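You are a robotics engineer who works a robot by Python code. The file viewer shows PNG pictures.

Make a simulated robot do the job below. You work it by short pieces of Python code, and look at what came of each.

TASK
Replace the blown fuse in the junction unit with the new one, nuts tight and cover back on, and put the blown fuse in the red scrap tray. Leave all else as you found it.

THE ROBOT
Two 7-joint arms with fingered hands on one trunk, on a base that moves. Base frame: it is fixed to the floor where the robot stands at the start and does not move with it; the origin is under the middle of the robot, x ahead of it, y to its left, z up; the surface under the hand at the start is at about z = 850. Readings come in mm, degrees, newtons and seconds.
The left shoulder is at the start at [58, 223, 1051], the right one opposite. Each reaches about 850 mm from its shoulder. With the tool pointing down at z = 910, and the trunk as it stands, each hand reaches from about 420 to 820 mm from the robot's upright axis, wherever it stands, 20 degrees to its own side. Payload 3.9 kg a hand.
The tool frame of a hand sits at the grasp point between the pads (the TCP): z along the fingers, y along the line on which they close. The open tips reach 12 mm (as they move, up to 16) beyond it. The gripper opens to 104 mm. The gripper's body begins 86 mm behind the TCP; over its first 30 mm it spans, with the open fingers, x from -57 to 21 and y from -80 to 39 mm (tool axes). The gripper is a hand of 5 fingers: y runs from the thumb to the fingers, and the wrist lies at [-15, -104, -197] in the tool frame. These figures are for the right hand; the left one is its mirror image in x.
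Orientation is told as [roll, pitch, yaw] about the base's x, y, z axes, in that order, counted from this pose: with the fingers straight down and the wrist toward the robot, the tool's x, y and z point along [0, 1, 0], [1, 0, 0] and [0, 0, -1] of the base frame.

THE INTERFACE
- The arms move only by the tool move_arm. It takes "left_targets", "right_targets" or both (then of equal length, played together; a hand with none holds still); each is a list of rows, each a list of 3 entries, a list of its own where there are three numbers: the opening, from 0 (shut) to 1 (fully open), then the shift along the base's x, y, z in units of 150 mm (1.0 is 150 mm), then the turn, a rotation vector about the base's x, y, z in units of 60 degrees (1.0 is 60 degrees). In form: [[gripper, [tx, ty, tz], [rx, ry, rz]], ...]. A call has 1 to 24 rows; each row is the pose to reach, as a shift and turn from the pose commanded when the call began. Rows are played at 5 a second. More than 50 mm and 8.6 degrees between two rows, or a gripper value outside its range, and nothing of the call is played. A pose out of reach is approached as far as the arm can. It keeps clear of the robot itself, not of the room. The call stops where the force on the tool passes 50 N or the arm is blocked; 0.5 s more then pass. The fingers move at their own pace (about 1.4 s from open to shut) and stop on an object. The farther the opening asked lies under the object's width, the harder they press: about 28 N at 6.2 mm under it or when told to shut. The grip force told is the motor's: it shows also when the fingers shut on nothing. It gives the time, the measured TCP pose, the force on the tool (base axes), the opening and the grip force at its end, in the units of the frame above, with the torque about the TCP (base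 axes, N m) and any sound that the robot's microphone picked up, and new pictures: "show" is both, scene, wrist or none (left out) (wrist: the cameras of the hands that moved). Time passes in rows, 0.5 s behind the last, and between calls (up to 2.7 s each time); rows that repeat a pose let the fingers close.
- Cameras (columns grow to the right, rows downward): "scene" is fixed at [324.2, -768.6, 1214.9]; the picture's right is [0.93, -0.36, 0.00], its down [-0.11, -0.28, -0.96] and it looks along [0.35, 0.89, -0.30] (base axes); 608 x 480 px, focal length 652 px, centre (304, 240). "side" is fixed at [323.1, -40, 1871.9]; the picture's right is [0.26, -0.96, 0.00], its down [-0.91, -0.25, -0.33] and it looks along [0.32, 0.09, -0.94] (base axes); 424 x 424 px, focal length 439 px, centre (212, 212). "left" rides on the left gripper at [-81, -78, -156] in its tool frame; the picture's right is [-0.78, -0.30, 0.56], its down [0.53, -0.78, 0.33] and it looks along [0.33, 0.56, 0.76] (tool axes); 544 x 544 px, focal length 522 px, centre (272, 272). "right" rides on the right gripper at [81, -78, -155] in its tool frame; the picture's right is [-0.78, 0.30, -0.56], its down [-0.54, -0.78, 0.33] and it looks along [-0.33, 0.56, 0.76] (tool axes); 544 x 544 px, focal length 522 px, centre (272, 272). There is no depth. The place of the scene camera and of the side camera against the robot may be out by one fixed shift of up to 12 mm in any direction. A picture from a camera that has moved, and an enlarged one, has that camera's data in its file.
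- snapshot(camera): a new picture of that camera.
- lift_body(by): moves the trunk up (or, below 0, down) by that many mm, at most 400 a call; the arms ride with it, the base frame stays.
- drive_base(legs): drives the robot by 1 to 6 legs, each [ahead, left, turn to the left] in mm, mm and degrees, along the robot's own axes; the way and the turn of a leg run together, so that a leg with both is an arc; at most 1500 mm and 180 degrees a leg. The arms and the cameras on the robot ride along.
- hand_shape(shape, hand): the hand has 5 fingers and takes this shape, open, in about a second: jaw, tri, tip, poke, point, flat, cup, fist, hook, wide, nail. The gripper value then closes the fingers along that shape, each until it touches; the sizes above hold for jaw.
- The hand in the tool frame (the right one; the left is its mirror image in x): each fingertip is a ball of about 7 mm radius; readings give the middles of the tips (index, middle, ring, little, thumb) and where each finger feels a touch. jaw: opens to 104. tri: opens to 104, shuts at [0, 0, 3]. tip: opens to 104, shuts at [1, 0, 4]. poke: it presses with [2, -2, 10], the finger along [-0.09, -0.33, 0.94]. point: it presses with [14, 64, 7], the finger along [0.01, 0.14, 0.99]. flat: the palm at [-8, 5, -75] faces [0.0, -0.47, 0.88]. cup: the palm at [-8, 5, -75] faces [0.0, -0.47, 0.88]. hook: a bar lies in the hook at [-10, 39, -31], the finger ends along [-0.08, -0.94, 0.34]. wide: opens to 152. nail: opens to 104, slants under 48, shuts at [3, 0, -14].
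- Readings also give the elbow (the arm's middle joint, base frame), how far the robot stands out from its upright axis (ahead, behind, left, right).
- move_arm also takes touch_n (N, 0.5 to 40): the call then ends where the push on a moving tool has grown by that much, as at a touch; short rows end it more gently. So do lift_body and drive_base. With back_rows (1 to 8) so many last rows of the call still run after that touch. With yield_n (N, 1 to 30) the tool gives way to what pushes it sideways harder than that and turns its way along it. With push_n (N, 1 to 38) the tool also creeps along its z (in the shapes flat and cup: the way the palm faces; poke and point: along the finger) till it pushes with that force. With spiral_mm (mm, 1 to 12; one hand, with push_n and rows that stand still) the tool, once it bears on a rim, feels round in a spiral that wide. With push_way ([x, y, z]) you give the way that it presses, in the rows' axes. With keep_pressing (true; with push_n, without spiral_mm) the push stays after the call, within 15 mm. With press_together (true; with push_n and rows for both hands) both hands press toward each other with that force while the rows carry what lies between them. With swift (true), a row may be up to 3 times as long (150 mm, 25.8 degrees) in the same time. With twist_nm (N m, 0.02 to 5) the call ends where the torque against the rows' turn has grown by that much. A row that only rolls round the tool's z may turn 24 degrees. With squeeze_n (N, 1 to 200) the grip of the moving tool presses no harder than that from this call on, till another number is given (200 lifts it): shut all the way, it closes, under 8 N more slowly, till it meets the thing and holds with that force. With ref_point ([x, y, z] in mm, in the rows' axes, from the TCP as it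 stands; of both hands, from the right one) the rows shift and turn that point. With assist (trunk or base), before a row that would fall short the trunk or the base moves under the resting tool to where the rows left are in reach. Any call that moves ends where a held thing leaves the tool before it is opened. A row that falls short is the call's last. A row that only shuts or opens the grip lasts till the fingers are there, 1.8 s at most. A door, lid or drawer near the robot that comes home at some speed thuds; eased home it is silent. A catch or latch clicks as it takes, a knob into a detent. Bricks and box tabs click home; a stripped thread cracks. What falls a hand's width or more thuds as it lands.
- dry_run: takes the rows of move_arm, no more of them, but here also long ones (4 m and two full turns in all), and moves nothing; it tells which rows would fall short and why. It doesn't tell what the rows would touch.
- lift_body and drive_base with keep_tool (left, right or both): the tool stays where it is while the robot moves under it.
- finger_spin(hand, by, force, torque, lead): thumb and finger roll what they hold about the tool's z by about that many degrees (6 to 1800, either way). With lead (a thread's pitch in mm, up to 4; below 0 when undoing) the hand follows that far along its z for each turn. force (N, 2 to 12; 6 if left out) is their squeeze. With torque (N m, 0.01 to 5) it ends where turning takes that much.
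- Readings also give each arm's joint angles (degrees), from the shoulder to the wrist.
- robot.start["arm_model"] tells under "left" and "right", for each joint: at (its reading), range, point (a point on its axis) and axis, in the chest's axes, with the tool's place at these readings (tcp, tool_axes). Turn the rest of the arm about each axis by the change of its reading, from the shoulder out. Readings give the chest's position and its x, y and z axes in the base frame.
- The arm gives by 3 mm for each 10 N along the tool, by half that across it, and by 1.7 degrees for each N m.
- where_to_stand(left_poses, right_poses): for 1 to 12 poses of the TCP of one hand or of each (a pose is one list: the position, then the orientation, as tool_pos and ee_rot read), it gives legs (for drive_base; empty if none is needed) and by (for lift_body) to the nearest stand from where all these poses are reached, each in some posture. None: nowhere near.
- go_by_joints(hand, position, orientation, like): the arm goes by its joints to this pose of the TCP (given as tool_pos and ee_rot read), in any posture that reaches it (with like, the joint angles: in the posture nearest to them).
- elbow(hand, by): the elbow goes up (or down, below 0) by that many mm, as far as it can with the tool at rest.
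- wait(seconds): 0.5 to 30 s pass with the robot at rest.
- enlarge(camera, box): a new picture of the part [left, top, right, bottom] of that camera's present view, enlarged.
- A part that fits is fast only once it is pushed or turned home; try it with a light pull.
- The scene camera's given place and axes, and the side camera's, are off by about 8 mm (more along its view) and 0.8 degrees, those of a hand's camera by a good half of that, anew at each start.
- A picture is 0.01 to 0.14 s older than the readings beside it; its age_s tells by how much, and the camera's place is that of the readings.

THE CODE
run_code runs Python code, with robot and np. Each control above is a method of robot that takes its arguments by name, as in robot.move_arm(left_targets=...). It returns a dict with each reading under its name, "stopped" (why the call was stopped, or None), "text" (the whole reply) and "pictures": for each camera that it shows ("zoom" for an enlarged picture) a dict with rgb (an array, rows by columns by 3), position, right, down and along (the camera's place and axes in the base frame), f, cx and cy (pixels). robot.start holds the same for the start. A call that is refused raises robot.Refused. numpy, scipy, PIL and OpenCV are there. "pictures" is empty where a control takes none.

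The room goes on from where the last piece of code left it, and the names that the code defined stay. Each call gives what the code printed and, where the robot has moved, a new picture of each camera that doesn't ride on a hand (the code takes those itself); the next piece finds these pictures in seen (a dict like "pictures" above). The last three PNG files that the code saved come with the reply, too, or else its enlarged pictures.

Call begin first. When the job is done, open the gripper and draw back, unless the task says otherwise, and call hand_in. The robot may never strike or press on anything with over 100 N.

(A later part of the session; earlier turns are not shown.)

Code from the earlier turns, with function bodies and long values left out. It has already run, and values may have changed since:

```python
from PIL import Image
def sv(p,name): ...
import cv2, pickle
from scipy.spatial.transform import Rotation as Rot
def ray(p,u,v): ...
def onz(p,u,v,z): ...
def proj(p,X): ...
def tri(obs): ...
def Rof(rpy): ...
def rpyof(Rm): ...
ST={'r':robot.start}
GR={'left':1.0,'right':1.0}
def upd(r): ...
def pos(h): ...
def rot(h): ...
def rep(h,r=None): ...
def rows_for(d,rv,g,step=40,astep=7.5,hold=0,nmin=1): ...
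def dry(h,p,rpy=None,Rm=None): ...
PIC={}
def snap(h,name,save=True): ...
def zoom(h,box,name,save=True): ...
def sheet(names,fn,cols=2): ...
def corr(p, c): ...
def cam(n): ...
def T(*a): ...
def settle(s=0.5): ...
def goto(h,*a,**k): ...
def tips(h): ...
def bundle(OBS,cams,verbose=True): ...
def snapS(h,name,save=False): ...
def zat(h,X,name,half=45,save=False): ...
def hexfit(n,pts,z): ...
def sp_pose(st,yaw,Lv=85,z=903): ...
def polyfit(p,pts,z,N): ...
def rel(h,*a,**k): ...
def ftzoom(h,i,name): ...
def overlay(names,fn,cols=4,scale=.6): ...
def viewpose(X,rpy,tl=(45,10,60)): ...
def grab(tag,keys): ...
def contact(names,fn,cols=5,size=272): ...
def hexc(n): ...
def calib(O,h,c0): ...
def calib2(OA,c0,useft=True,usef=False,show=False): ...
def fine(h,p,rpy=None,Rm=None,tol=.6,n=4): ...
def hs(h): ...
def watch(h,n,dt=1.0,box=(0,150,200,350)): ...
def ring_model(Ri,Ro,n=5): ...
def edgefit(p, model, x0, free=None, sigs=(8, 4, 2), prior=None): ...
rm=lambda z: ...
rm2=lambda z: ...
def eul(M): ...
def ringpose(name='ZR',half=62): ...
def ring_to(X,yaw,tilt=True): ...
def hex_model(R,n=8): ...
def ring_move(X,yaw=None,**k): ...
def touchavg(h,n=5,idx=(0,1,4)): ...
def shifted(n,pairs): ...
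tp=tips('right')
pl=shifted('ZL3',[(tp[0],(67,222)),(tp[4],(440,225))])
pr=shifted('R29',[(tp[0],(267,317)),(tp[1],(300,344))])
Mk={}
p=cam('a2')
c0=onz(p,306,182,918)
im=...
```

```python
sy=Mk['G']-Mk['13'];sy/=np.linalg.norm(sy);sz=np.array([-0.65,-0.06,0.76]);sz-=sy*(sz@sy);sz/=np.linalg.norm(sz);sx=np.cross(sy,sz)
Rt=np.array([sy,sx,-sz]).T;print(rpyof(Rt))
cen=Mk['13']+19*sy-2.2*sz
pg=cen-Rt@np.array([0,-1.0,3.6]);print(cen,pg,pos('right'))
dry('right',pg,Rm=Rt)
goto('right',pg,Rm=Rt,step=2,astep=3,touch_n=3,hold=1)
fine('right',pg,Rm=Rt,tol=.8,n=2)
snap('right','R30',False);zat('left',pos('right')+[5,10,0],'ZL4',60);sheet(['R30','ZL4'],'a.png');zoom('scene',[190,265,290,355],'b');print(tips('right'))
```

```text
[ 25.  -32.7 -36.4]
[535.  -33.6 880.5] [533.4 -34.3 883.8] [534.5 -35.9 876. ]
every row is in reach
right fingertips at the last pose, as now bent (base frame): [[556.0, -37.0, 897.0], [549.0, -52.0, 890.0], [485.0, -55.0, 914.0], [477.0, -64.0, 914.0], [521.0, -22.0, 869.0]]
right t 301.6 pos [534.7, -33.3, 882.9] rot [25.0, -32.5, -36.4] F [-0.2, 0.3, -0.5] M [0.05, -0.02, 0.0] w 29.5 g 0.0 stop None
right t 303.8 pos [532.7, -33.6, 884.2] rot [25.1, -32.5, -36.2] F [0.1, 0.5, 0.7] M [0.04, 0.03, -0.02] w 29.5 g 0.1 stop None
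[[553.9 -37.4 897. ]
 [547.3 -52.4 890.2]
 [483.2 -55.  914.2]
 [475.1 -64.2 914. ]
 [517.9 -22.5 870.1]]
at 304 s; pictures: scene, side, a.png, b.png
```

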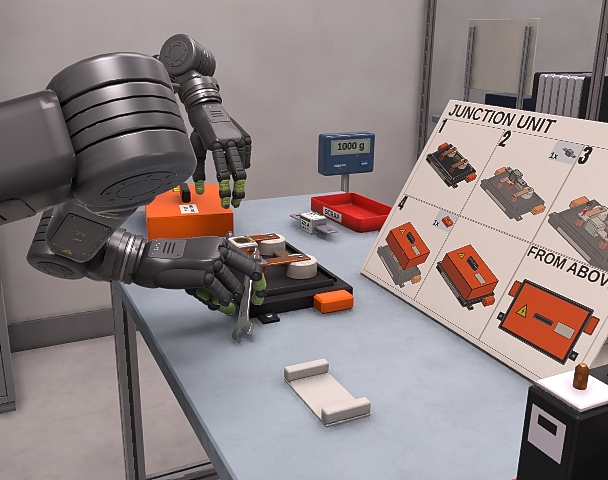

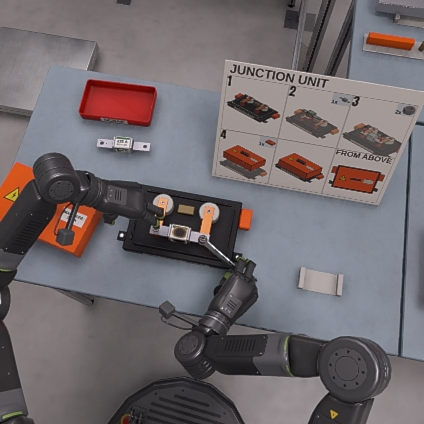

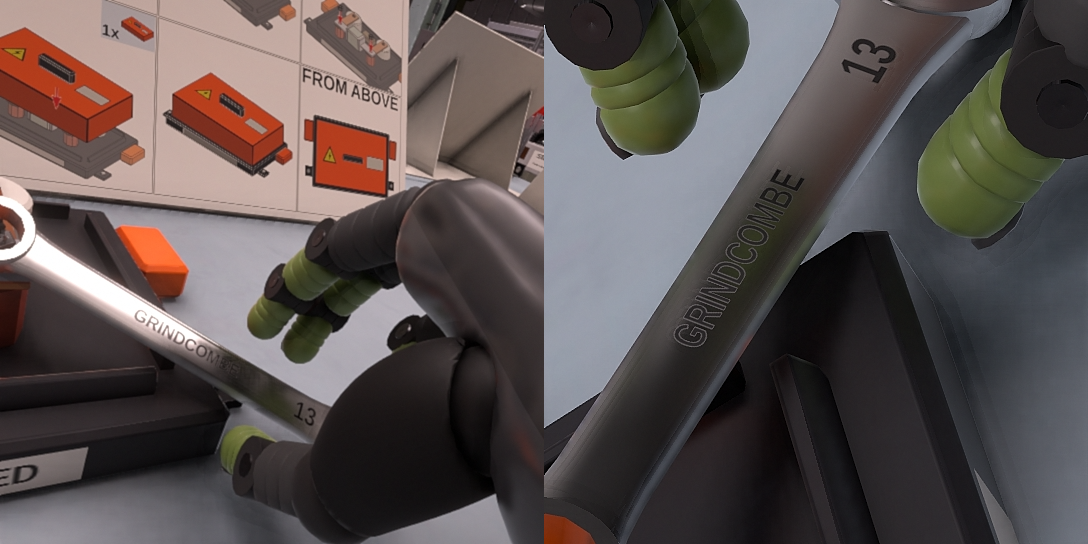

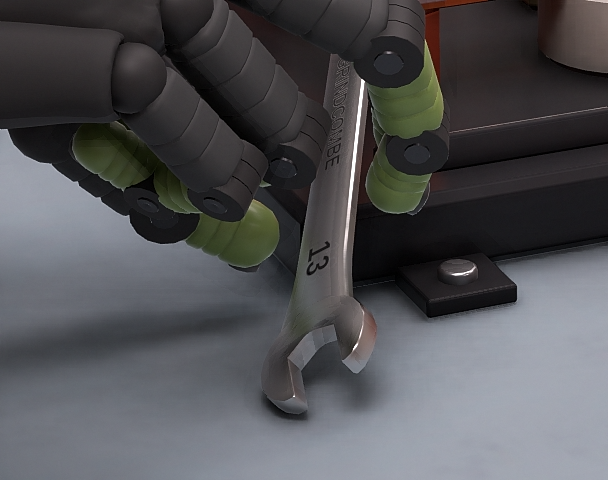

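```python
tp=tips('right');PIC['b']['h']='scene'
pl=shifted('ZL4',[(tp[0],(105,105)),(tp[4],(423,187))])
pr=shifted('R30',[(tp[0],(266,318)),(tp[1],(300,344))])
ps=shifted('b',[(tp[1],(397,185)),(tp[4],(251,240))])
for k,a,b,c in (('13',(324,62),(304,413),(318,258)),('E',(244,186),(234,368),(332,163)),('G',(146,334),(140,317),None)):
    for obs in ([(pl,*a),(pr,*b)],[(ps,*c),(pr,*b)] if c else None,[(ps,*c),(pl,*a)] if c else None):
        if obs:
            X,e=tri(obs);print(k,e,'tool',(X-pos('right'))@rot('right'))
```

```text
ZL4 shift [[-2.3, -1.0, 0.4], [-4.4, -1.9, 1.1]]
R30 shift [[-0.3, -0.1, -0.3], [-0.4, -0.6, 0.1]]
b shift [[4.8, -7.5, -14.0], [3.4, -6.6, -13.0]]
13 [array([2.7, 2.9]), array([ 0.9, -1.2])] tool [-18.1  -1.5   2.3]
13 [array([-0.4,  0.7]), array([-0.1, -0.5])] tool [-18.8  -1.2   3.8]
13 [array([-0.6,  0.5]), array([-0.7,  0.3])] tool [-19.7  -0.6   3.1]
E [array([ 0.2, -0.1]), array([-0. ,  0.1])] tool [13.6 -0.7  3. ]
E [array([0.2, 0.1]), array([0. , 0.1])] tool [13.3 -0.3  3.8]
E [array([-0.6,  0.6]), array([-0.9,  0.3])] tool [13.  -0.4  3.6]
G [array([4.7, 4.6]), array([ 1.7, -2. ])] tool [49.9 -1.1  3.2]
at 304 s; pictures: none, as the robot has not moved
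```

```python
pg2=pos('right')+rot('right')@np.array([0,0,1.7])
fine('right',pg2,Rm=Rt,tol=.5,n=3);print((pos('right')-pg2)@rot('right'))
rel('right',g=0.17,hold=1,quiet=True)
rel('right',g=0.0,hold=1,squeeze_n=6)
touchavg('right',2)
snap('right','R31',False);zat('left',pos('right')+[5,10,0],'ZL4',60);sheet(['R31','ZL4'],'a.png');zoom('scene',[190,265,290,355],'b')
```

```text
right t 307.3 pos [533.2, -33.1, 884.2] rot [24.8, -32.8, -36.3] F [-0.4, -0.2, -0.2] M [0.01, -0.01, 0.01] w 29.5 g 0.1 stop None
[ 0.6  0.1 -1.4]
right t 309.9 pos [532.7, -32.9, 884.1] rot [24.8, -32.8, -36.2] F [-1.7, -0.9, -0.9] M [0.04, 0.03, 0.02] w 9.1 g 5.1 stop stopped in row 2 (right hand): the held thing left the tool; the commanded pose is now the measured one
code47:8: RuntimeWarning: Mean of empty slice
  print('  tips',np.round(B.mean(0),1).tolist(),'\n  touch',np.round(np.nanmean(A,0),1).tolist(),'n',(~np.isnan(A[:,:,0])).sum(0),'w',r[h+'_grip_width'],r[h+'_grasp_force'])
  tips [[7.3, 8.1, 2.4], [-7.4, 8.0, 1.9], [0.7, -8.6, 2.0]] 
  touch [[nan, nan, nan], [nan, nan, nan], [4.4, -10.2, 10.4]] n [0 0 2] w 8.3 5.1
at 312 s; pictures: scene, side, a.png, b.png
```

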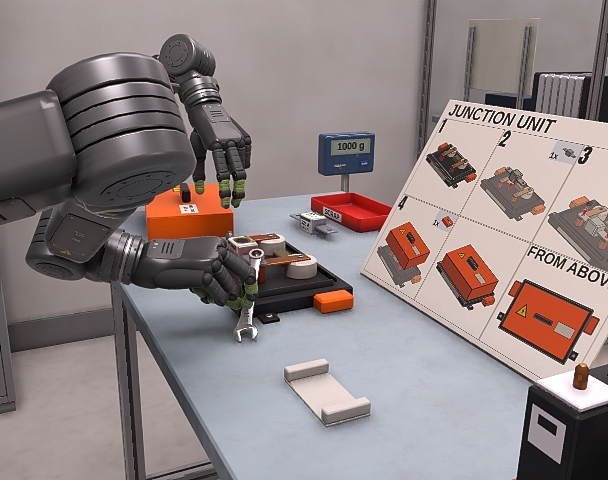

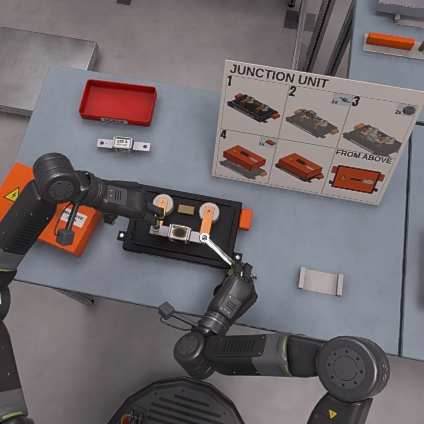

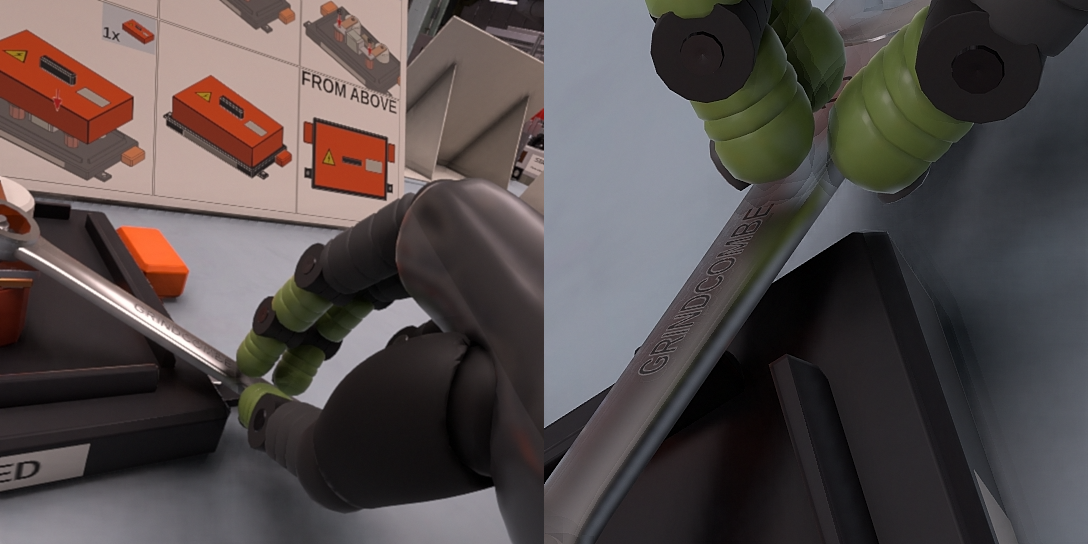

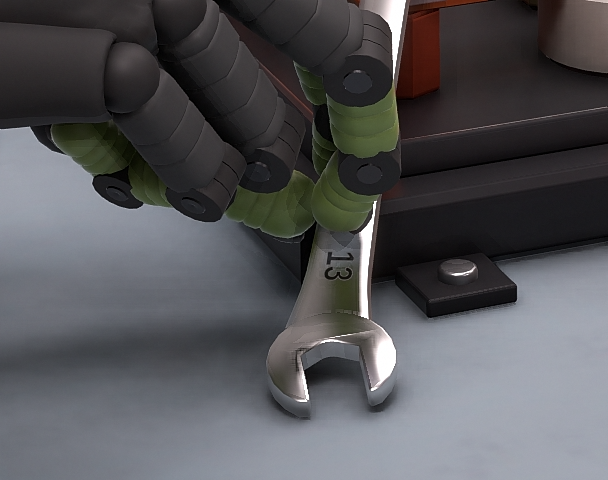

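```python
rel('right',g=0.3,hold=1,quiet=True,squeeze_n=200)
rel('right',-10*rot('right')[:,2])
zat('left',[582,53,908],'a2',50)
p=cam('a2');ims=[]
best=None
for e0 in ((22,0,-25),(22,-10,-30),(22,10,-20)):
  for dz in (0,):
    x,sc,im=edgefit(p,rm2,[*onz(p,280,205,915),*e0],sigs=(12,6,3,2));M=Rot.from_euler('xyz',x[3:6],degrees=True).as_matrix();print(np.round(x,1),round(sc,1),np.round(M[:,2],2).tolist())
    if best is None or sc>best[0]:best=(sc,im)
Image.fromarray(best[1]).save('a.png')
Rt=Rof([22.5,0,-25]);goto('right',[536,-39,892],Rm=Rt,step=5,astep=5,touch_n=3,hold=1)
snapS('right','R32');zat('left',[538,-25,882],'ZL5',60);sheet(['R32','ZL5'],'c.png');zoom('scene',[190,255,290,345],'b');print(tips('right'))
```

```text
right t 315.5 pos [527.2, -33.4, 890.3] rot [25.0, -32.8, -36.3] F [-0.2, -0.4, 0.1] M [-0.02, 0.02, 0.03] w 31.5 g 0.0 stop None
[559.3  47.7 918.6  -7.3  41.8 -58.1] 5.8 [0.46, -0.49, 0.74]
[554.7  64.3 932.5  16.6  39.5 -21.4] 5.5 [0.46, -0.49, 0.74]
[558.8  52.5 922.1  32.2  29.1   5.6] 5.5 [0.46, -0.49, 0.74]
right t 317.8 pos [536.2, -40.0, 892.9] rot [22.5, -0.3, -25.1] F [-0.7, 0.4, 0.0] M [0.02, 0.03, 0.02] w 31.5 g 0.0 stop None
[[560.6 -41.8 892. ]
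 [554.7 -55.1 886.2]
 [510.1 -76.3 935.1]
 [504.5 -87.3 936. ]
 [513.7 -28.  890.1]]
at 319 s; pictures: scene, side, a.png, c.png, b.png
```

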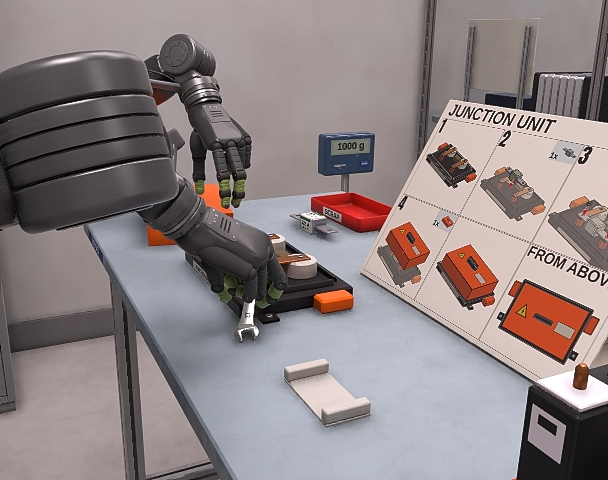

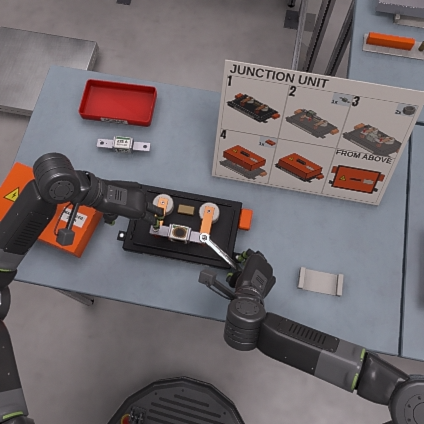

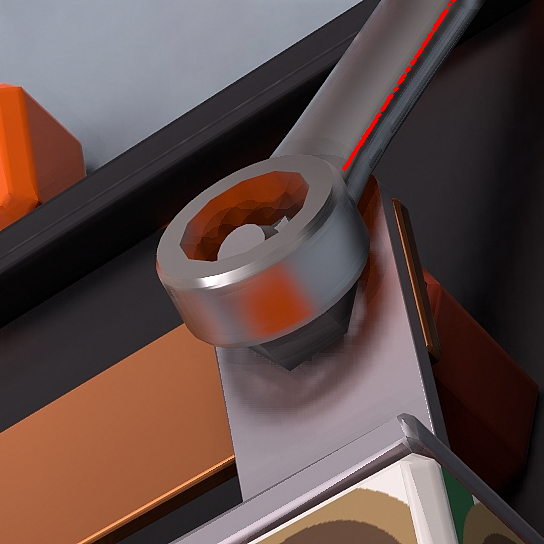

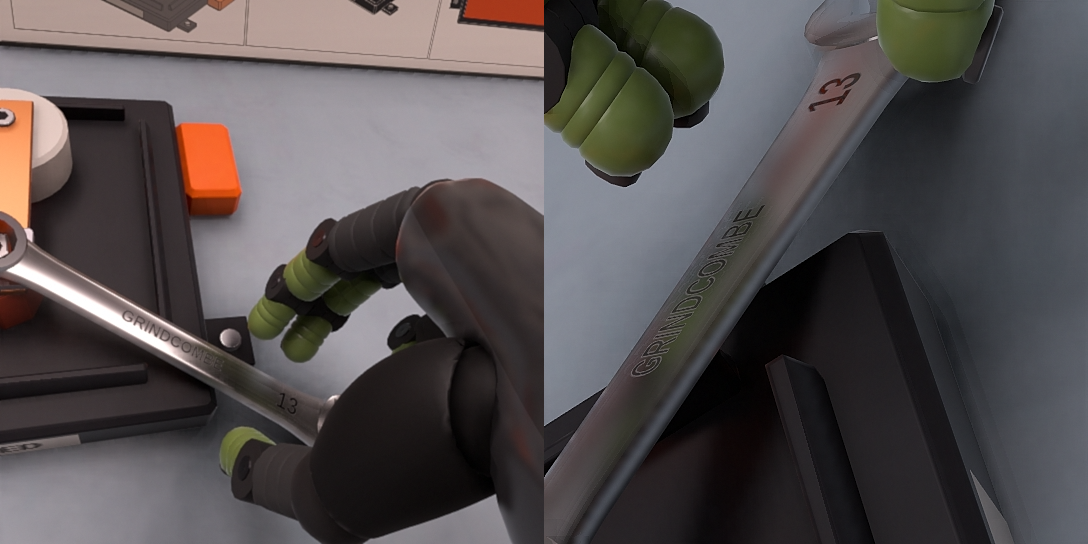

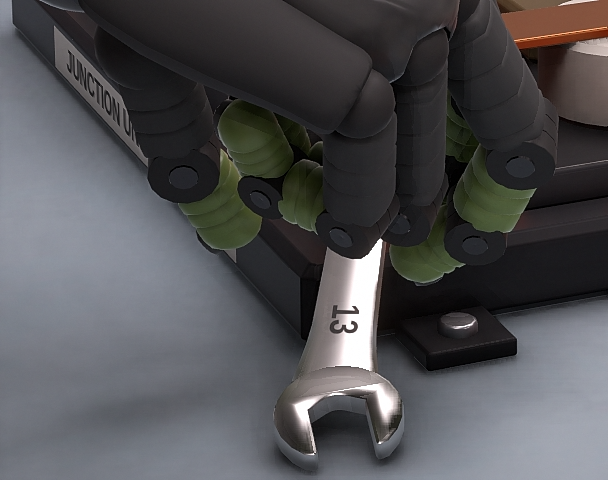

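```python
def mkprior(x0,sp=4,sa=12):
    x0=np.array(x0,float)
    return lambda z: .15*(((z[:3]-x0[:3])/sp)**2).sum()*.3+.15*(((z[3:6]-x0[3:6])/sa)**2).sum()
p=cam('a2');x0=[*onz(p,248,222,915),22,3,-24]
x,sc,im=edgefit(p,rm2,x0,sigs=(8,4,2),prior=mkprior(x0));M=Rot.from_euler('xyz',x[3:6],degrees=True).as_matrix();print(np.round(x,1),round(sc,1),np.round(M[:,2],2).tolist())
Image.fromarray(im).save('a.png')
tp=tips('right');PIC['b']['h']='scene'
pl=shifted('ZL5',[(tp[0],(80,125)),(tp[4],(388,28))])
pr=shifted('R32',[(tp[0],(267,318)),(tp[1],(300,344))])
ps=shifted('b',[(tp[1],(420,254)),(tp[4],(230,218))])
for k,a,b,c in (('13',(290,94),(287,403),(344,320)),('E',(205,214),(220,365),None),('G',(102,366),(128,318),None)):
    for obs in ([(ps,*c),(pr,*b)] if c else None,[(ps,*c),(pl,*a)] if c else None,[(pl,*a),(pr,*b)]):
        if obs:
            X,e=tri(obs);print(k,X,e,'tool',(X-pos('right'))@rot('right'));Mk[k]=X
```

```text
[580.7  52.  916.1  16.5   0.5 -26. ] 3.4 [-0.12, -0.26, 0.96]
ZL5 shift [[-1.2, -0.4, 0.0], [-2.7, -0.8, 0.4]]
R32 shift [[-1.1, 0.6, -0.7], [1.1, 0.8, 0.2]]
b shift [[7.2, -8.4, -14.1], [4.8, -7.4, -15.0]]
13 [535.7 -51.1 870.4] [array([0.1, 0.2]), array([0., 0.])] tool [-18.1   4.6  16.6]
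13 [535.3 -51.3 870.3] [array([-1.2,  0.8]), array([-1.9,  0.5])] tool [-18.4   4.4  16.5]
13 [535.3 -51.1 870.5] [array([-2. ,  0.8]), array([0.1, 0.9])] tool [-18.2   4.2  16.4]
E [547.8 -24.3 881.7] [array([-1.3,  0.5]), array([0. , 0.6])] tool [13.4  4.2 17.4]
G [560.9   8.6 895.9] [array([-0. ,  0.2]), array([0. , 0.1])] tool [51.5  2.2 17.7]
at 319 s; pictures: a.png
```

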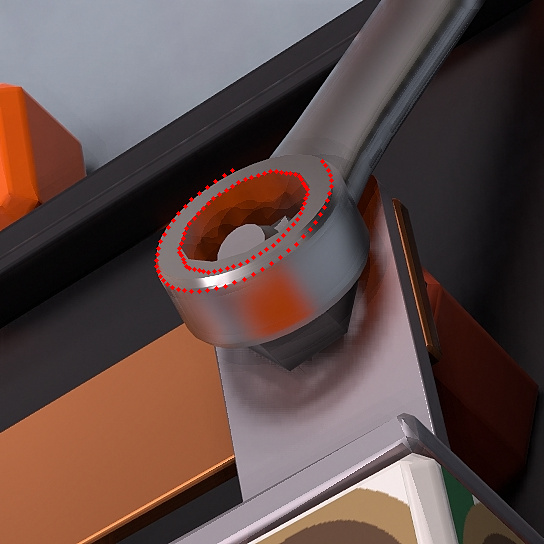

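```python
def precise(h,p,Rm,back,tol=(1,1,.6),n=5,verbose=True):
    back=np.array(back,float)
    for i in range(n):
        settle();e=np.array(p)-pos(h);et=e@rot(h)
        rv=np.degrees(Rot.from_matrix(Rm@rot(h).T).as_rotvec())
        if verbose:print('  err(tool)',et,'rv',rv)
        if (np.abs(et)<np.array(tol)).all() and np.abs(rv).max()<.8: return True
        if i==n-1: break
        k=.8
        rows=[[GR[h],list((back*f+e*k)/150),list(rv*k/60)] for f in (1,1,.66,.33,0,0)]
        r=upd(robot.move_arm(**{h+'_targets':rows}))
        if r['stopped']: rep(h);return False
    return False
sy=Mk['G']-Mk['13'];sy/=np.linalg.norm(sy);sx=np.cross(sy,[0,0,1]);sx/=np.linalg.norm(sx);sz=np.cross(sx,sy)
Rt=np.array([sy,sx,-sz]).T;print(rpyof(Rt))
top=Mk['13']+19*sy+0.3*sz
pg=top-Rt@np.array([0,-1.0,1.0])
goto('right',pg+8*sz,Rm=Rt,step=4,touch_n=3)
goto('right',pg,Rm=Rt,step=2.7,touch_n=3,hold=1)
precise('right',pg,Rt,8*sz)
snap('right','R33',False);zat('left',[538,-25,882],'ZL5',60);sheet(['R33','ZL5'],'c.png');zoom('scene',[190,255,290,345],'b');print(tips('right'))
```

```text
[ 21.4  -0.  -23.2]
right t 320.3 pos [543.2, -39.5, 884.8] rot [21.4, 0.3, -23.5] F [0.1, -0.2, -0.4] M [-0.01, -0.02, -0.03] w 31.5 g 0.0 stop None
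right t 321.8 pos [542.0, -35.0, 880.4] rot [21.4, 0.3, -23.0] F [0.5, -0.2, 0.3] M [0.02, 0.02, -0.01] w 31.5 g 0.1 stop None
  err(tool) [-0.8  1.2  1.6] rv [-0.1 -0.3 -0.2]
  err(tool) [-0.7  1.  -0.1] rv [ 0.1  0.2 -0.2]
  err(tool) [-0.5  0.4 -0.9] rv [0.2 0.  0.2]
  err(tool) [0.5 0.1 0.3] rv [-0.2  0.3 -0.2]
[[567.5 -37.3 877.9]
 [562.1 -50.9 872.3]
 [518.7 -73.1 921.8]
 [513.5 -84.3 922.9]
 [520.2 -25.2 876.2]]
at 328 s; pictures: scene, side, c.png, b.png
```

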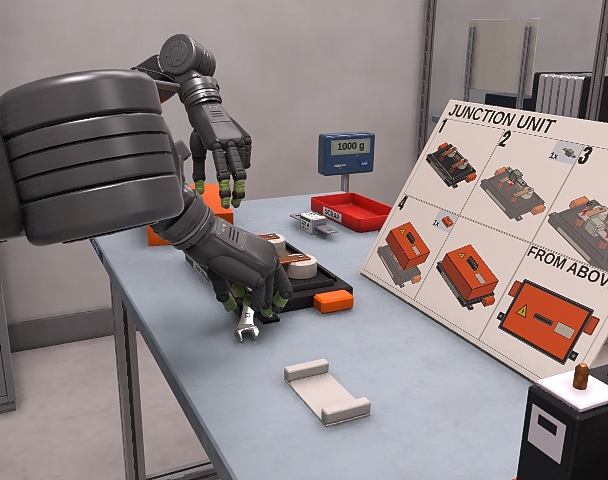

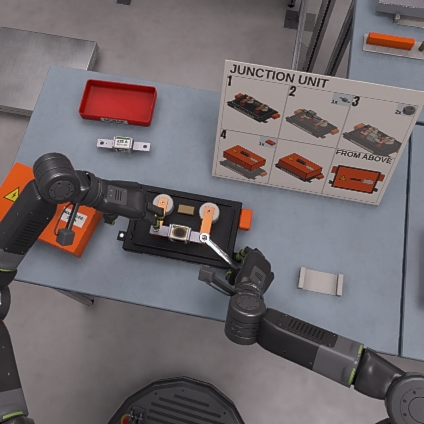

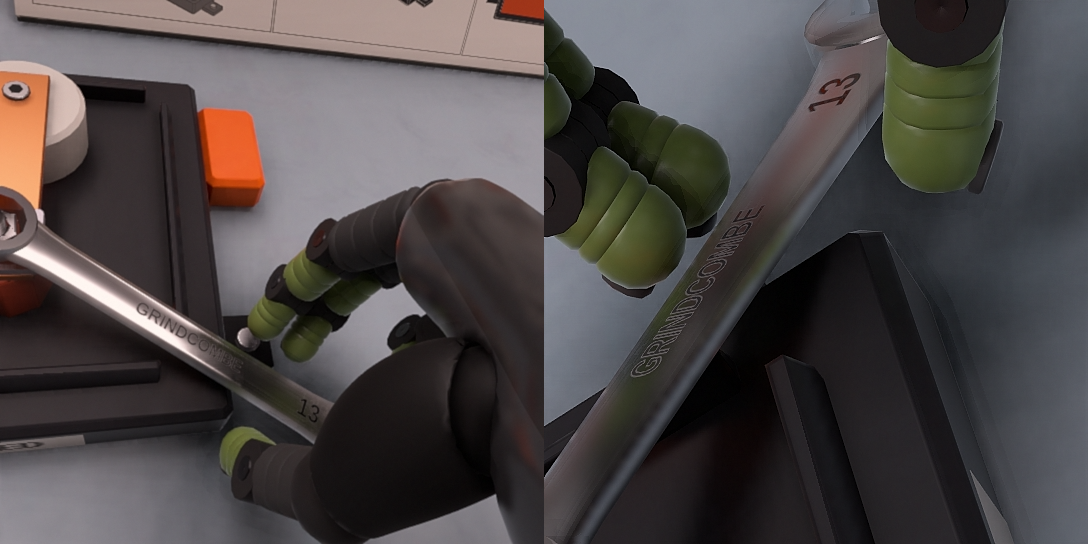

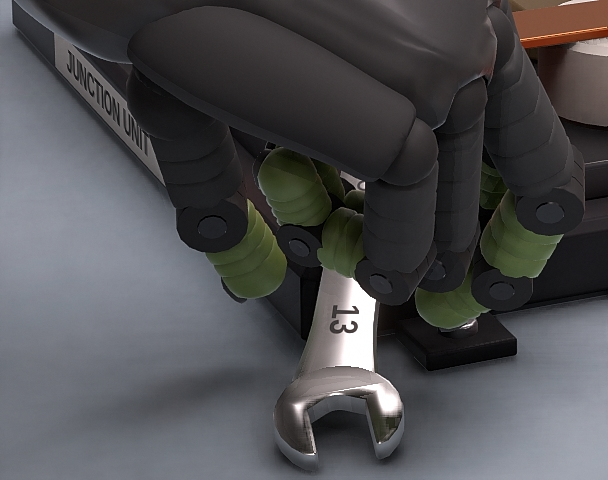

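```python
rel('right',g=0.2,hold=1,quiet=True,squeeze_n=8);hs('right')
rel('right',g=0.0,hold=1,squeeze_n=8);hs('right')
touchavg('right',2)
snap('right','R33',False);zat('left',[538,-25,882],'ZL5',60);sheet(['R33','ZL5'],'c.png');zoom('scene',[190,255,290,345],'b')
```

```text
tips [[8.0, 17.0, 4.2], [-9.4, 17.3, 3.6], [-25.1, -6.8, -54.8], [-35.5, -7.9, -61.7], [0.1, -18.4, 2.7]] 
  touch None
right t 330.7 pos [542.7, -36.1, 878.7] rot [21.7, -0.2, -23.0] F [0.2, -0.1, 0.6] M [-0.02, 0.04, 0.0] w 13.2 g 8.1 stop None
  tips [[8.0, 12.3, 3.4], [-8.9, 12.2, 2.7], [-25.1, -6.7, -63.8], [-35.7, -7.1, -67.6], [0.1, -13.3, 1.6]] 
  touch [[8.2, 5.9, 2.8], [-7.9, 6.8, 3.5], None, None, [-0.1, -7.9, 2.7]]
  tips [[9.6, 12.4, 3.4], [-8.9, 12.2, 2.7], [0.1, -13.3, 1.6]] 
  touch [[9.6, 7.5, 4.4], [-7.9, 7.0, 3.1], [-0.2, -7.8, 3.8]] n [2 2 2] w 12.9 7.6
at 332 s; pictures: scene, side, c.png, b.png
```

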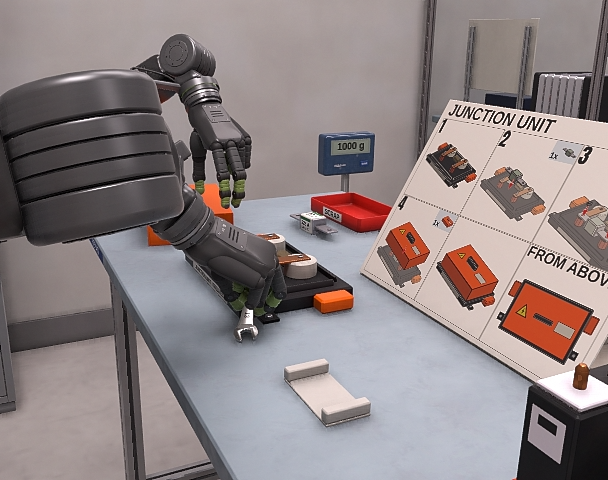

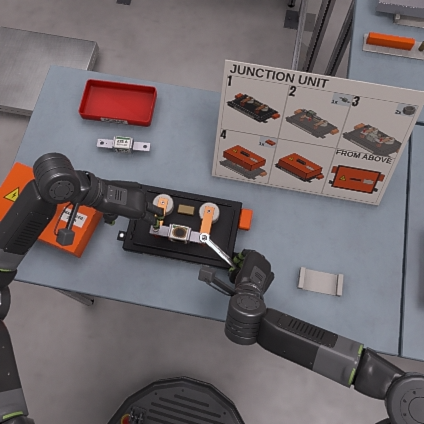

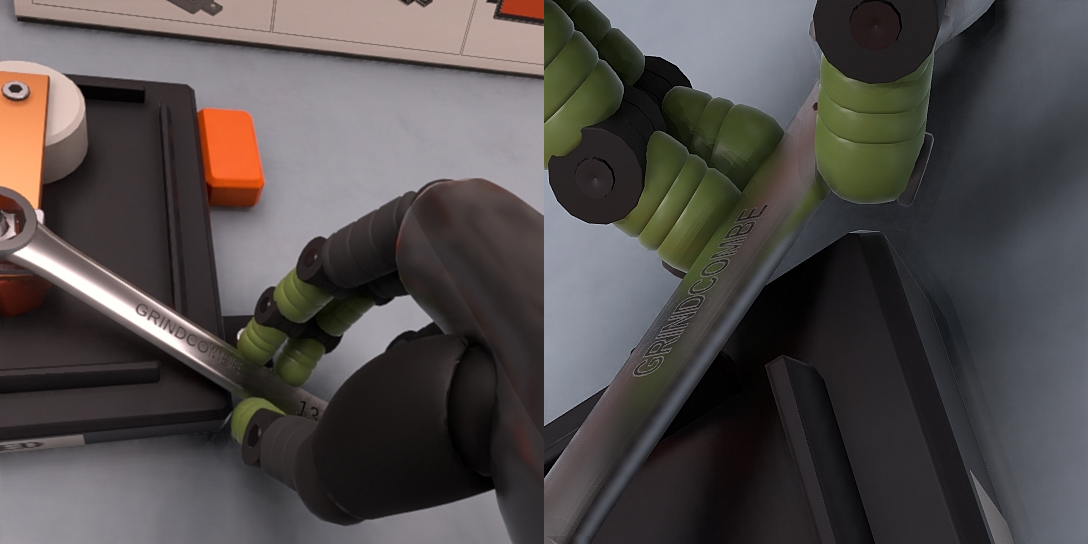

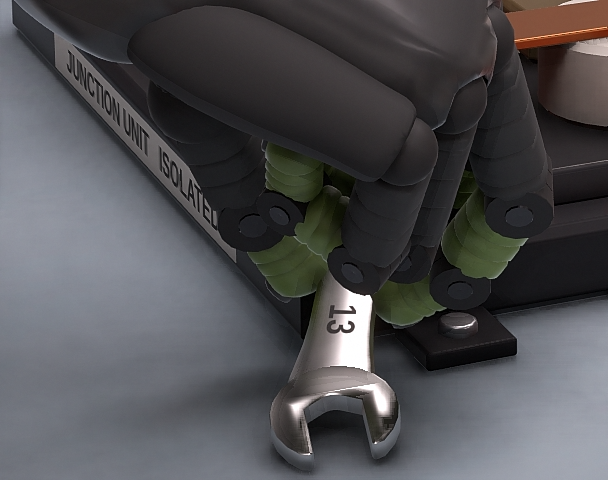

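```python
pg=pos('right')-1.3*sz
rel('right',g=0.24,hold=1,quiet=True)
precise('right',pg,Rt,7*sz,tol=(1.5,1.2,.45),n=7)
rel('right',g=0.18,hold=1,quiet=True,squeeze_n=8)
rel('right',g=0.0,hold=1,squeeze_n=8)
touchavg('right',3)
snap('right','R33',False);zat('left',[538,-25,882],'ZL5',60);sheet(['R33','ZL5'],'c.png');zoom('scene',[190,255,290,345],'b')
```

```text
err(tool) [-0.  -0.   1.4] rv [-0.2  0.3 -0.2]
  err(tool) [ 0.5 -0.3  1.2] rv [ 0.3 -0.1  0.2]
  err(tool) [-0.6 -0.2  0.4] rv [-0.   0.1  0.1]
right t 341.0 pos [543.1, -35.7, 878.2] rot [21.5, 0.0, -23.3] F [-0.3, 0.2, -0.8] M [-0.01, 0.03, 0.01] w 8.2 g 8.0 stop None
  tips [[9.5, 9.9, 3.6], [-10.0, 9.6, 4.2], [-1.2, -15.8, 3.6]] 
  touch [[8.4, 4.0, 4.0], [-9.1, 3.9, 3.8], [-0.3, -9.8, 4.4]] n [3 3 3] w 8.2 8.4
at 342 s; pictures: scene, side, c.png, b.png
```

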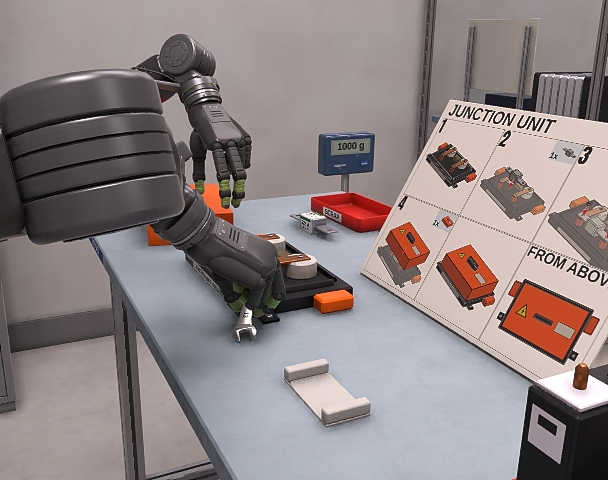

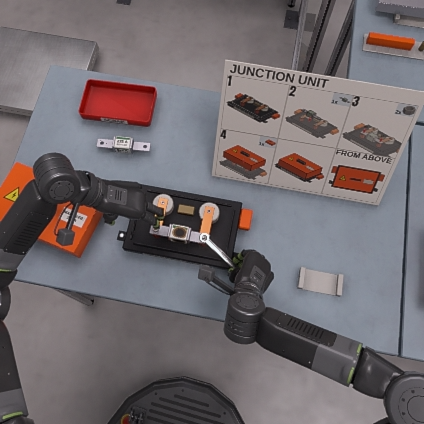

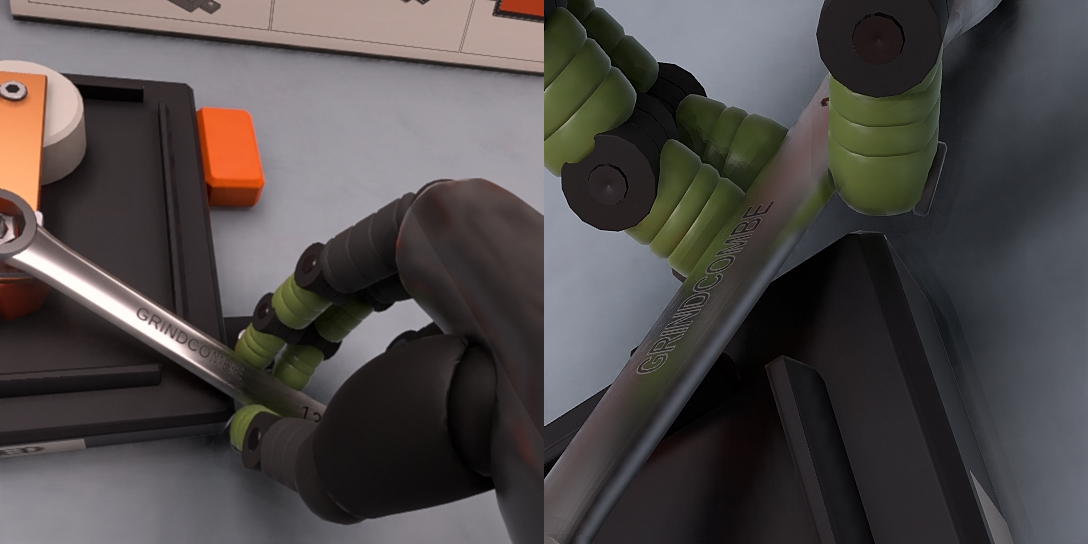

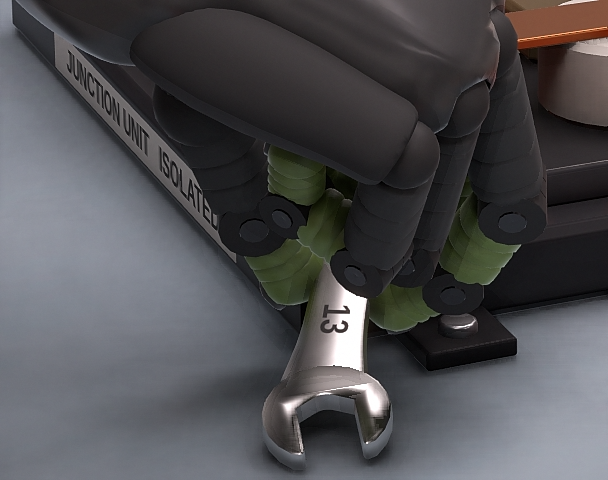

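```python
piv=np.array([581.5,53.0,908.5])
ims=[]
def look(tag='t'):
    zat('left',[582,53,908],'ZLn',42);a=PIC['ZLn']['rgb']
    z=zoom('right',[0,160,120,280],'ZRn',False)
    return np.vstack([cv2.resize(a,(400,400),interpolation=cv2.INTER_AREA),cv2.resize(z['rgb'],(400,400),interpolation=cv2.INTER_AREA)])
ims.append(look())
for i in range(3):
    rel('right',[0,0,0],-sx*21.5/3+np.array([0,0,1.6]),astep=2.5,ref_point=list(piv-pos('right')),touch_n=4);hs('right')
    ims.append(look())
    if ST['r']['stopped']:break
Image.fromarray(np.hstack(ims)).save('a.png')
```

```text
right t 344.0 pos [545.1, -39.0, 890.4] rot [14.5, 0.3, -21.4] F [1.6, 0.3, 0.4] M [0.0, 0.01, 0.01] w 8.1 g 8.0 stop None
  tips [[9.5, 9.9, 3.6], [-10.0, 9.6, 4.2], [-25.1, -3.9, -66.0], [-36.7, -5.7, -71.1], [0.3, -14.6, 3.3]] 
  touch [[8.2, 5.0, 2.4], [-9.1, 4.5, 3.9], None, None, [-0.2, -9.8, 3.9]]
right t 345.1 pos [546.1, -41.1, 901.1] rot [7.0, 0.4, -20.1] F [0.2, 1.5, 0.2] M [0.0, 0.01, 0.01] w 8.1 g 8.1 stop None
  tips [[9.5, 9.9, 3.6], [-10.0, 9.6, 4.2], [-25.1, -3.9, -66.0], [-36.7, -5.7, -71.1], [-0.4, -14.9, 3.8]] 
  touch [[9.4, 4.9, 3.7], [-9.0, 4.2, 3.7], None, None, [-0.6, -10.1, 3.3]]
right t 346.2 pos [547.8, -40.1, 912.6] rot [0.3, 1.0, -18.7] F [0.2, 2.1, -0.8] M [0.01, -0.02, -0.02] w 8.1 g 7.7 stop None
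  tips [[9.5, 9.9, 3.6], [-10.0, 9.6, 4.2], [-25.1, -3.9, -66.0], [-36.7, -5.7, -71.1], [-0.4, -14.9, 3.8]] 
  touch [[9.3, 5.2, 4.1], [-9.0, 4.5, 2.7], None, None, [-0.7, -10.2, 3.4]]
at 346 s; pictures: scene, side, a.png
```

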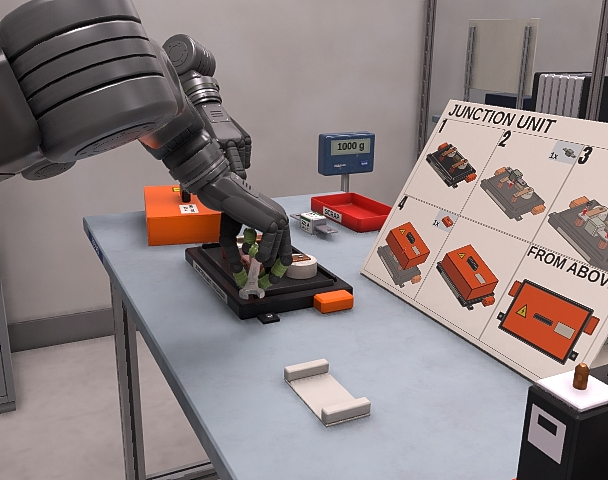

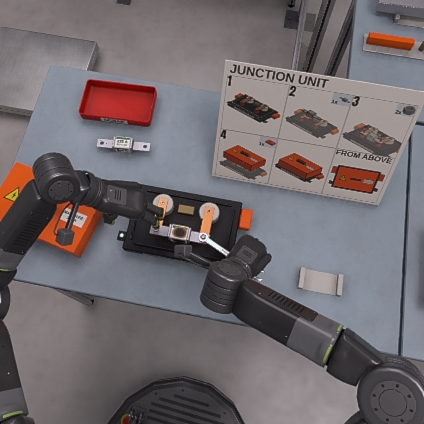

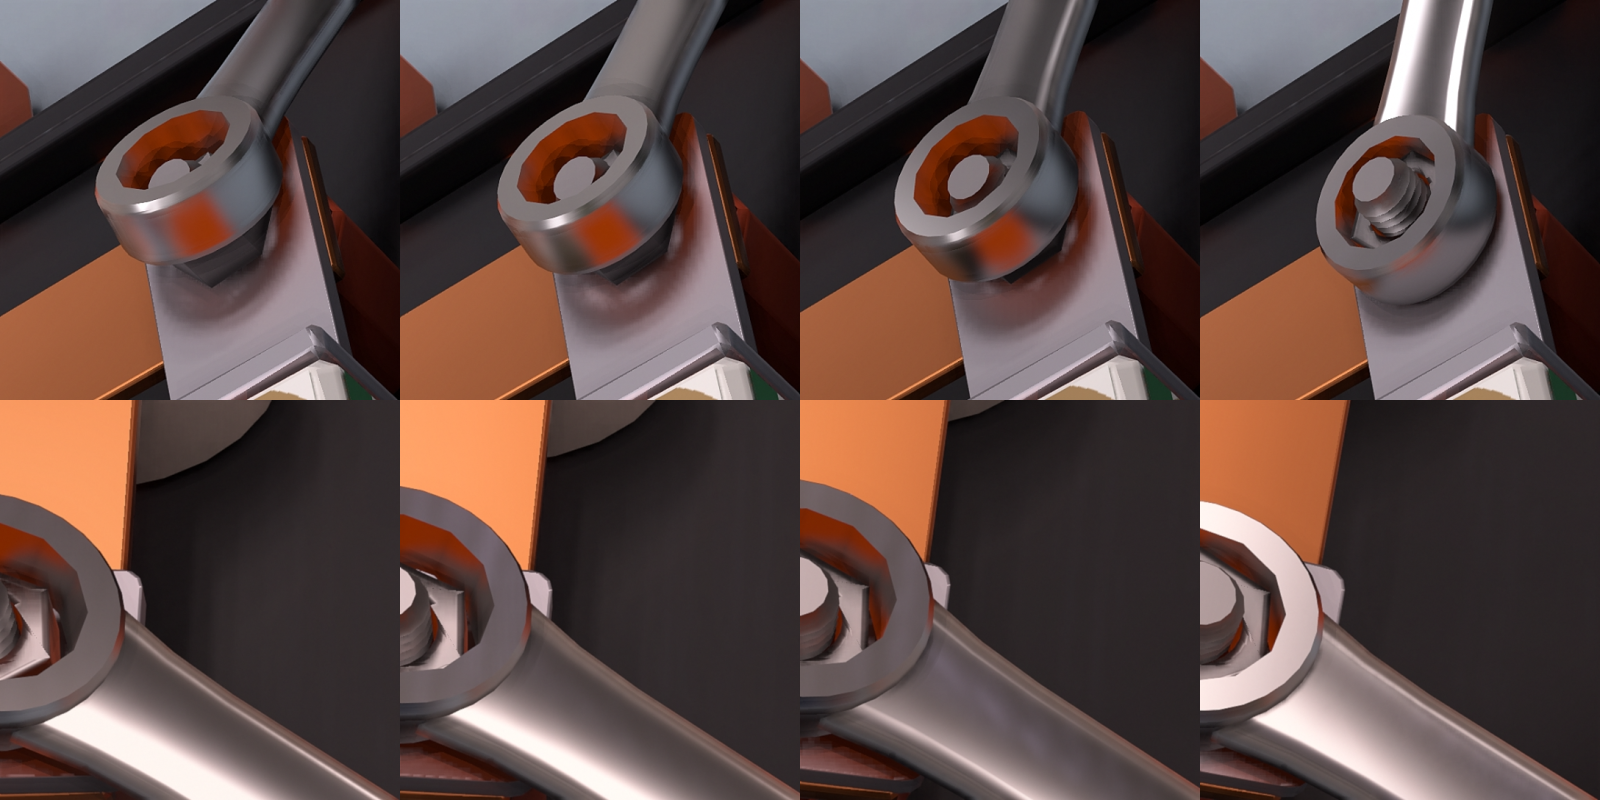

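```python
def ringL(c0,e0,name='ZLn',st=None):
    p=cam(name);x0=[*c0,*e0]
    x,sc,im=edgefit(p,rm2,x0,sigs=(8,4,2),prior=mkprior(x0));print('  ringL',np.round(x,1),round(sc,1));return x,im
p=cam('ZLn');x,im=ringL(onz(p,183*1.36,193*1.36,910),[0,0,-20]);Image.fromarray(im).save('b.png')
rel('right',[0,0,-2],hold=1)
nutR=np.array([582.0,52.8,906])
def turn(nut,deg,astep=1.5,h='right',**k):
    r=rel(h,[0,0,0],[0,0,deg],astep=astep,ref_point=list(nut-pos(h)),hold=2,quiet=True,**k)
    Fm=np.array(r.get(h+'_mean force') or r[h+'_wrist_force']);a=pos(h)-nut
    Mz=np.cross(a,Fm)[2]/1000+r[h+'_moment'][2]
    print(r['t'],'pos',pos(h),'yaw',r[h+'_ee_rot'][2],'az',round(np.degrees(np.arctan2(a[1],a[0]))+90,1),'F',Fm,'Mnut',round(Mz,2),'w',r[h+'_grip_width'],'g',r[h+'_grasp_force']);hs(h)
    return r
ims=[]
for i in range(3):
    r=turn(nutR,4);ims.append(look())
    if r['stopped']:break
Image.fromarray(np.hstack(ims)).save('a.png')
```

```text
ringL [582.5  53.3 910.9  -2.3   0.2 -20.1] 4.6
right t 346.8 pos [549.2, -41.3, 911.9] rot [0.3, 1.0, -18.7] F [0.5, 0.5, -0.7] M [-0.02, -0.01, -0.02] w 8.1 g 7.8 stop None
347.8 pos [555.3 -44.4 913.6] yaw -14.6 az -15.4 F [ 0.5  1.2 -1. ] Mnut -0.01 w 8.1 g 8.2
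  tips [[9.5, 9.9, 3.6], [-10.0, 9.6, 4.2], [-25.1, -3.9, -66.0], [-36.7, -5.7, -71.1], [-0.4, -14.9, 3.8]] 
  touch [[9.1, 4.8, 3.6], [-8.9, 4.7, 3.3], None, None, [-0.7, -10.0, 3.1]]
349.4 pos [562.6 -46.4 912.1] yaw -10.7 az -11.1 F [ 0.3  1.2 -1.1] Mnut -0.02 w 8.1 g 8.1
  tips [[9.5, 9.9, 3.6], [-10.0, 9.6, 4.2], [-25.1, -3.9, -66.0], [-36.7, -5.7, -71.1], [-0.4, -14.9, 3.8]] 
  touch [[9.0, 4.7, 3.2], [-9.1, 5.2, 3.1], None, None, [-0.8, -10.0, 4.1]]
350.7 pos [568.8 -49.4 913.4] yaw -6.4 az -7.4 F [ 1.   3.5 -0.9] Mnut 0.04 w 7.9 g 7.8
  tips [[9.5, 9.9, 3.6], [-7.7, 9.9, 4.7], [-25.1, -3.9, -66.0], [-36.7, -5.7, -71.1], [-0.4, -14.8, 2.5]] 
  touch [[9.6, 5.7, 4.2], [-8.1, 5.4, 3.8], None, None, [-1.7, -9.5, 3.3]]
at 351 s; pictures: scene, side, b.png, a.png
```

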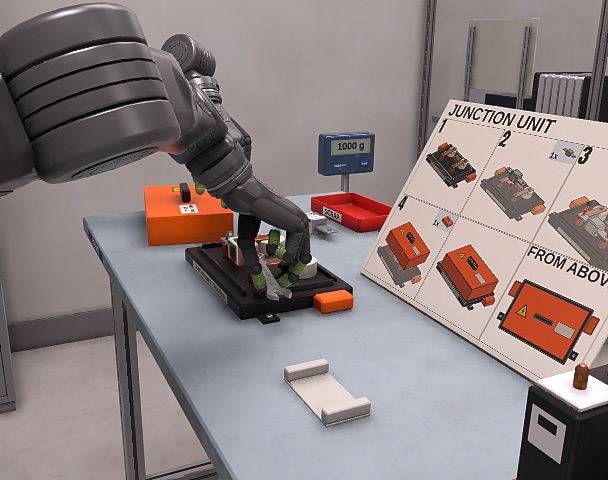

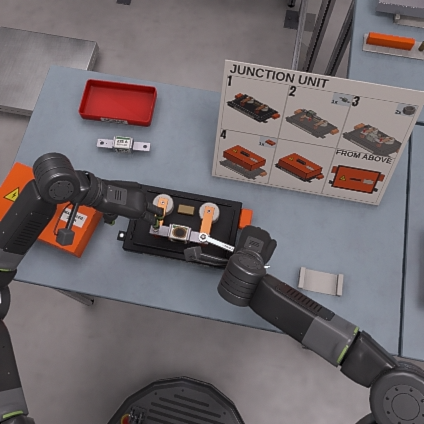

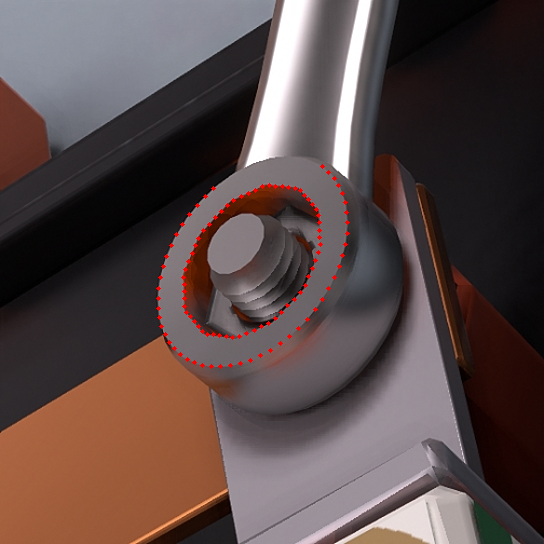

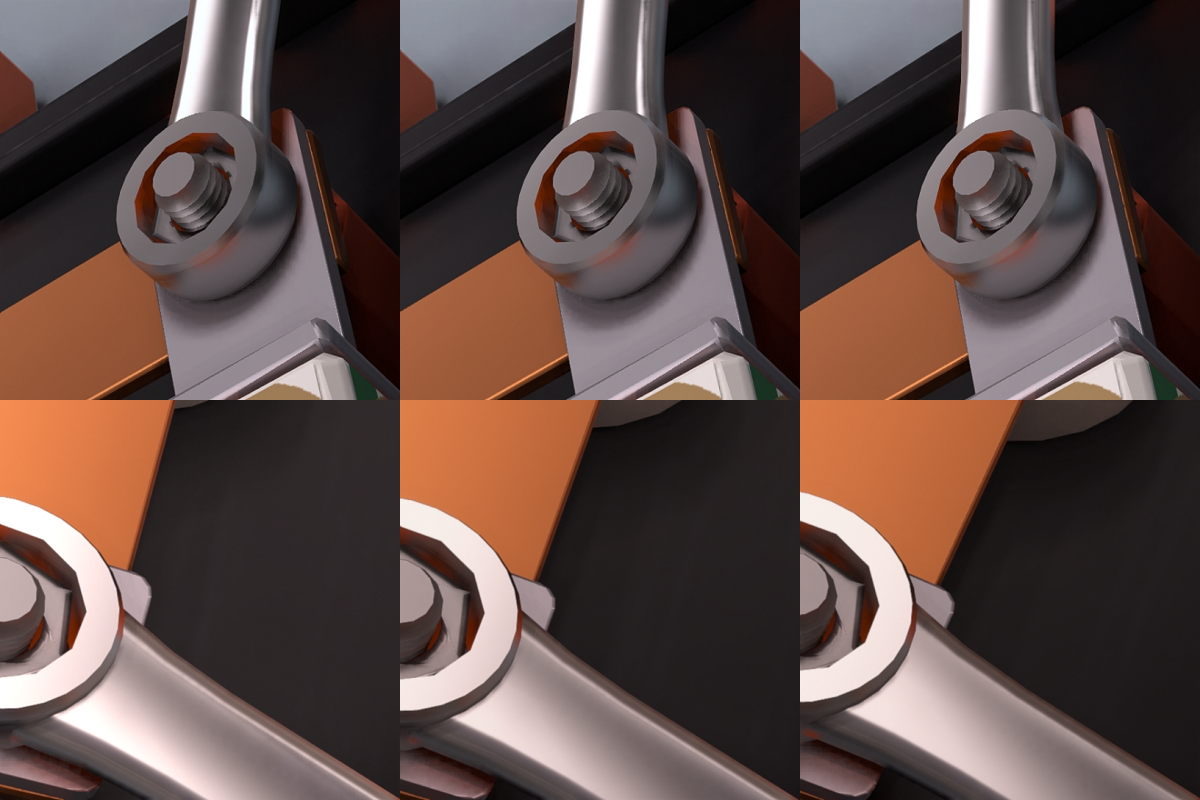

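```python
ims=[]
for i in range(3):
    r=turn(nutR,3,touch_n=6);ims.append(look())
    if r['stopped']:break
Image.fromarray(np.hstack(ims)).save('a.png')
```

```text
351.7 pos [574.5 -47.1 913.7] yaw -3.8 az -4.3 F [ 0.5  3.4 -1. ] Mnut -0.01 w 7.9 g 7.5
  tips [[9.5, 9.9, 3.6], [-7.7, 9.9, 4.7], [-25.1, -3.9, -66.0], [-36.7, -5.7, -71.1], [-0.4, -14.8, 2.5]] 
  touch [[9.0, 4.4, 3.5], [-7.5, 4.8, 3.9], None, None, [-1.5, -9.2, 3.1]]
352.7 pos [580.1 -47.8 914.4] yaw -0.4 az -1.1 F [ 0.7  4.  -1.1] Mnut 0.02 w 7.9 g 8.5
  tips [[9.5, 9.9, 3.6], [-7.7, 9.9, 4.7], [-25.1, -3.9, -66.0], [-36.7, -5.7, -71.1], [-0.4, -14.8, 2.5]] 
  touch [[9.9, 5.0, 3.9], [-8.9, 5.6, 3.4], None, None, [-1.3, -9.1, 3.3]]
353.7 pos [586.  -48.9 914.1] yaw 2.3 az 2.3 F [-0.4  3.5 -0.9] Mnut -0.03 w 7.9 g 8.0
  tips [[9.5, 9.9, 3.6], [-7.7, 9.9, 4.7], [-25.1, -3.9, -66.0], [-36.7, -5.7, -71.1], [-0.4, -14.8, 2.5]] 
  touch [[8.2, 5.4, 3.6], [-7.5, 4.6, 3.7], None, None, [-0.9, -9.3, 4.0]]
at 354 s; pictures: scene, side, a.png
```

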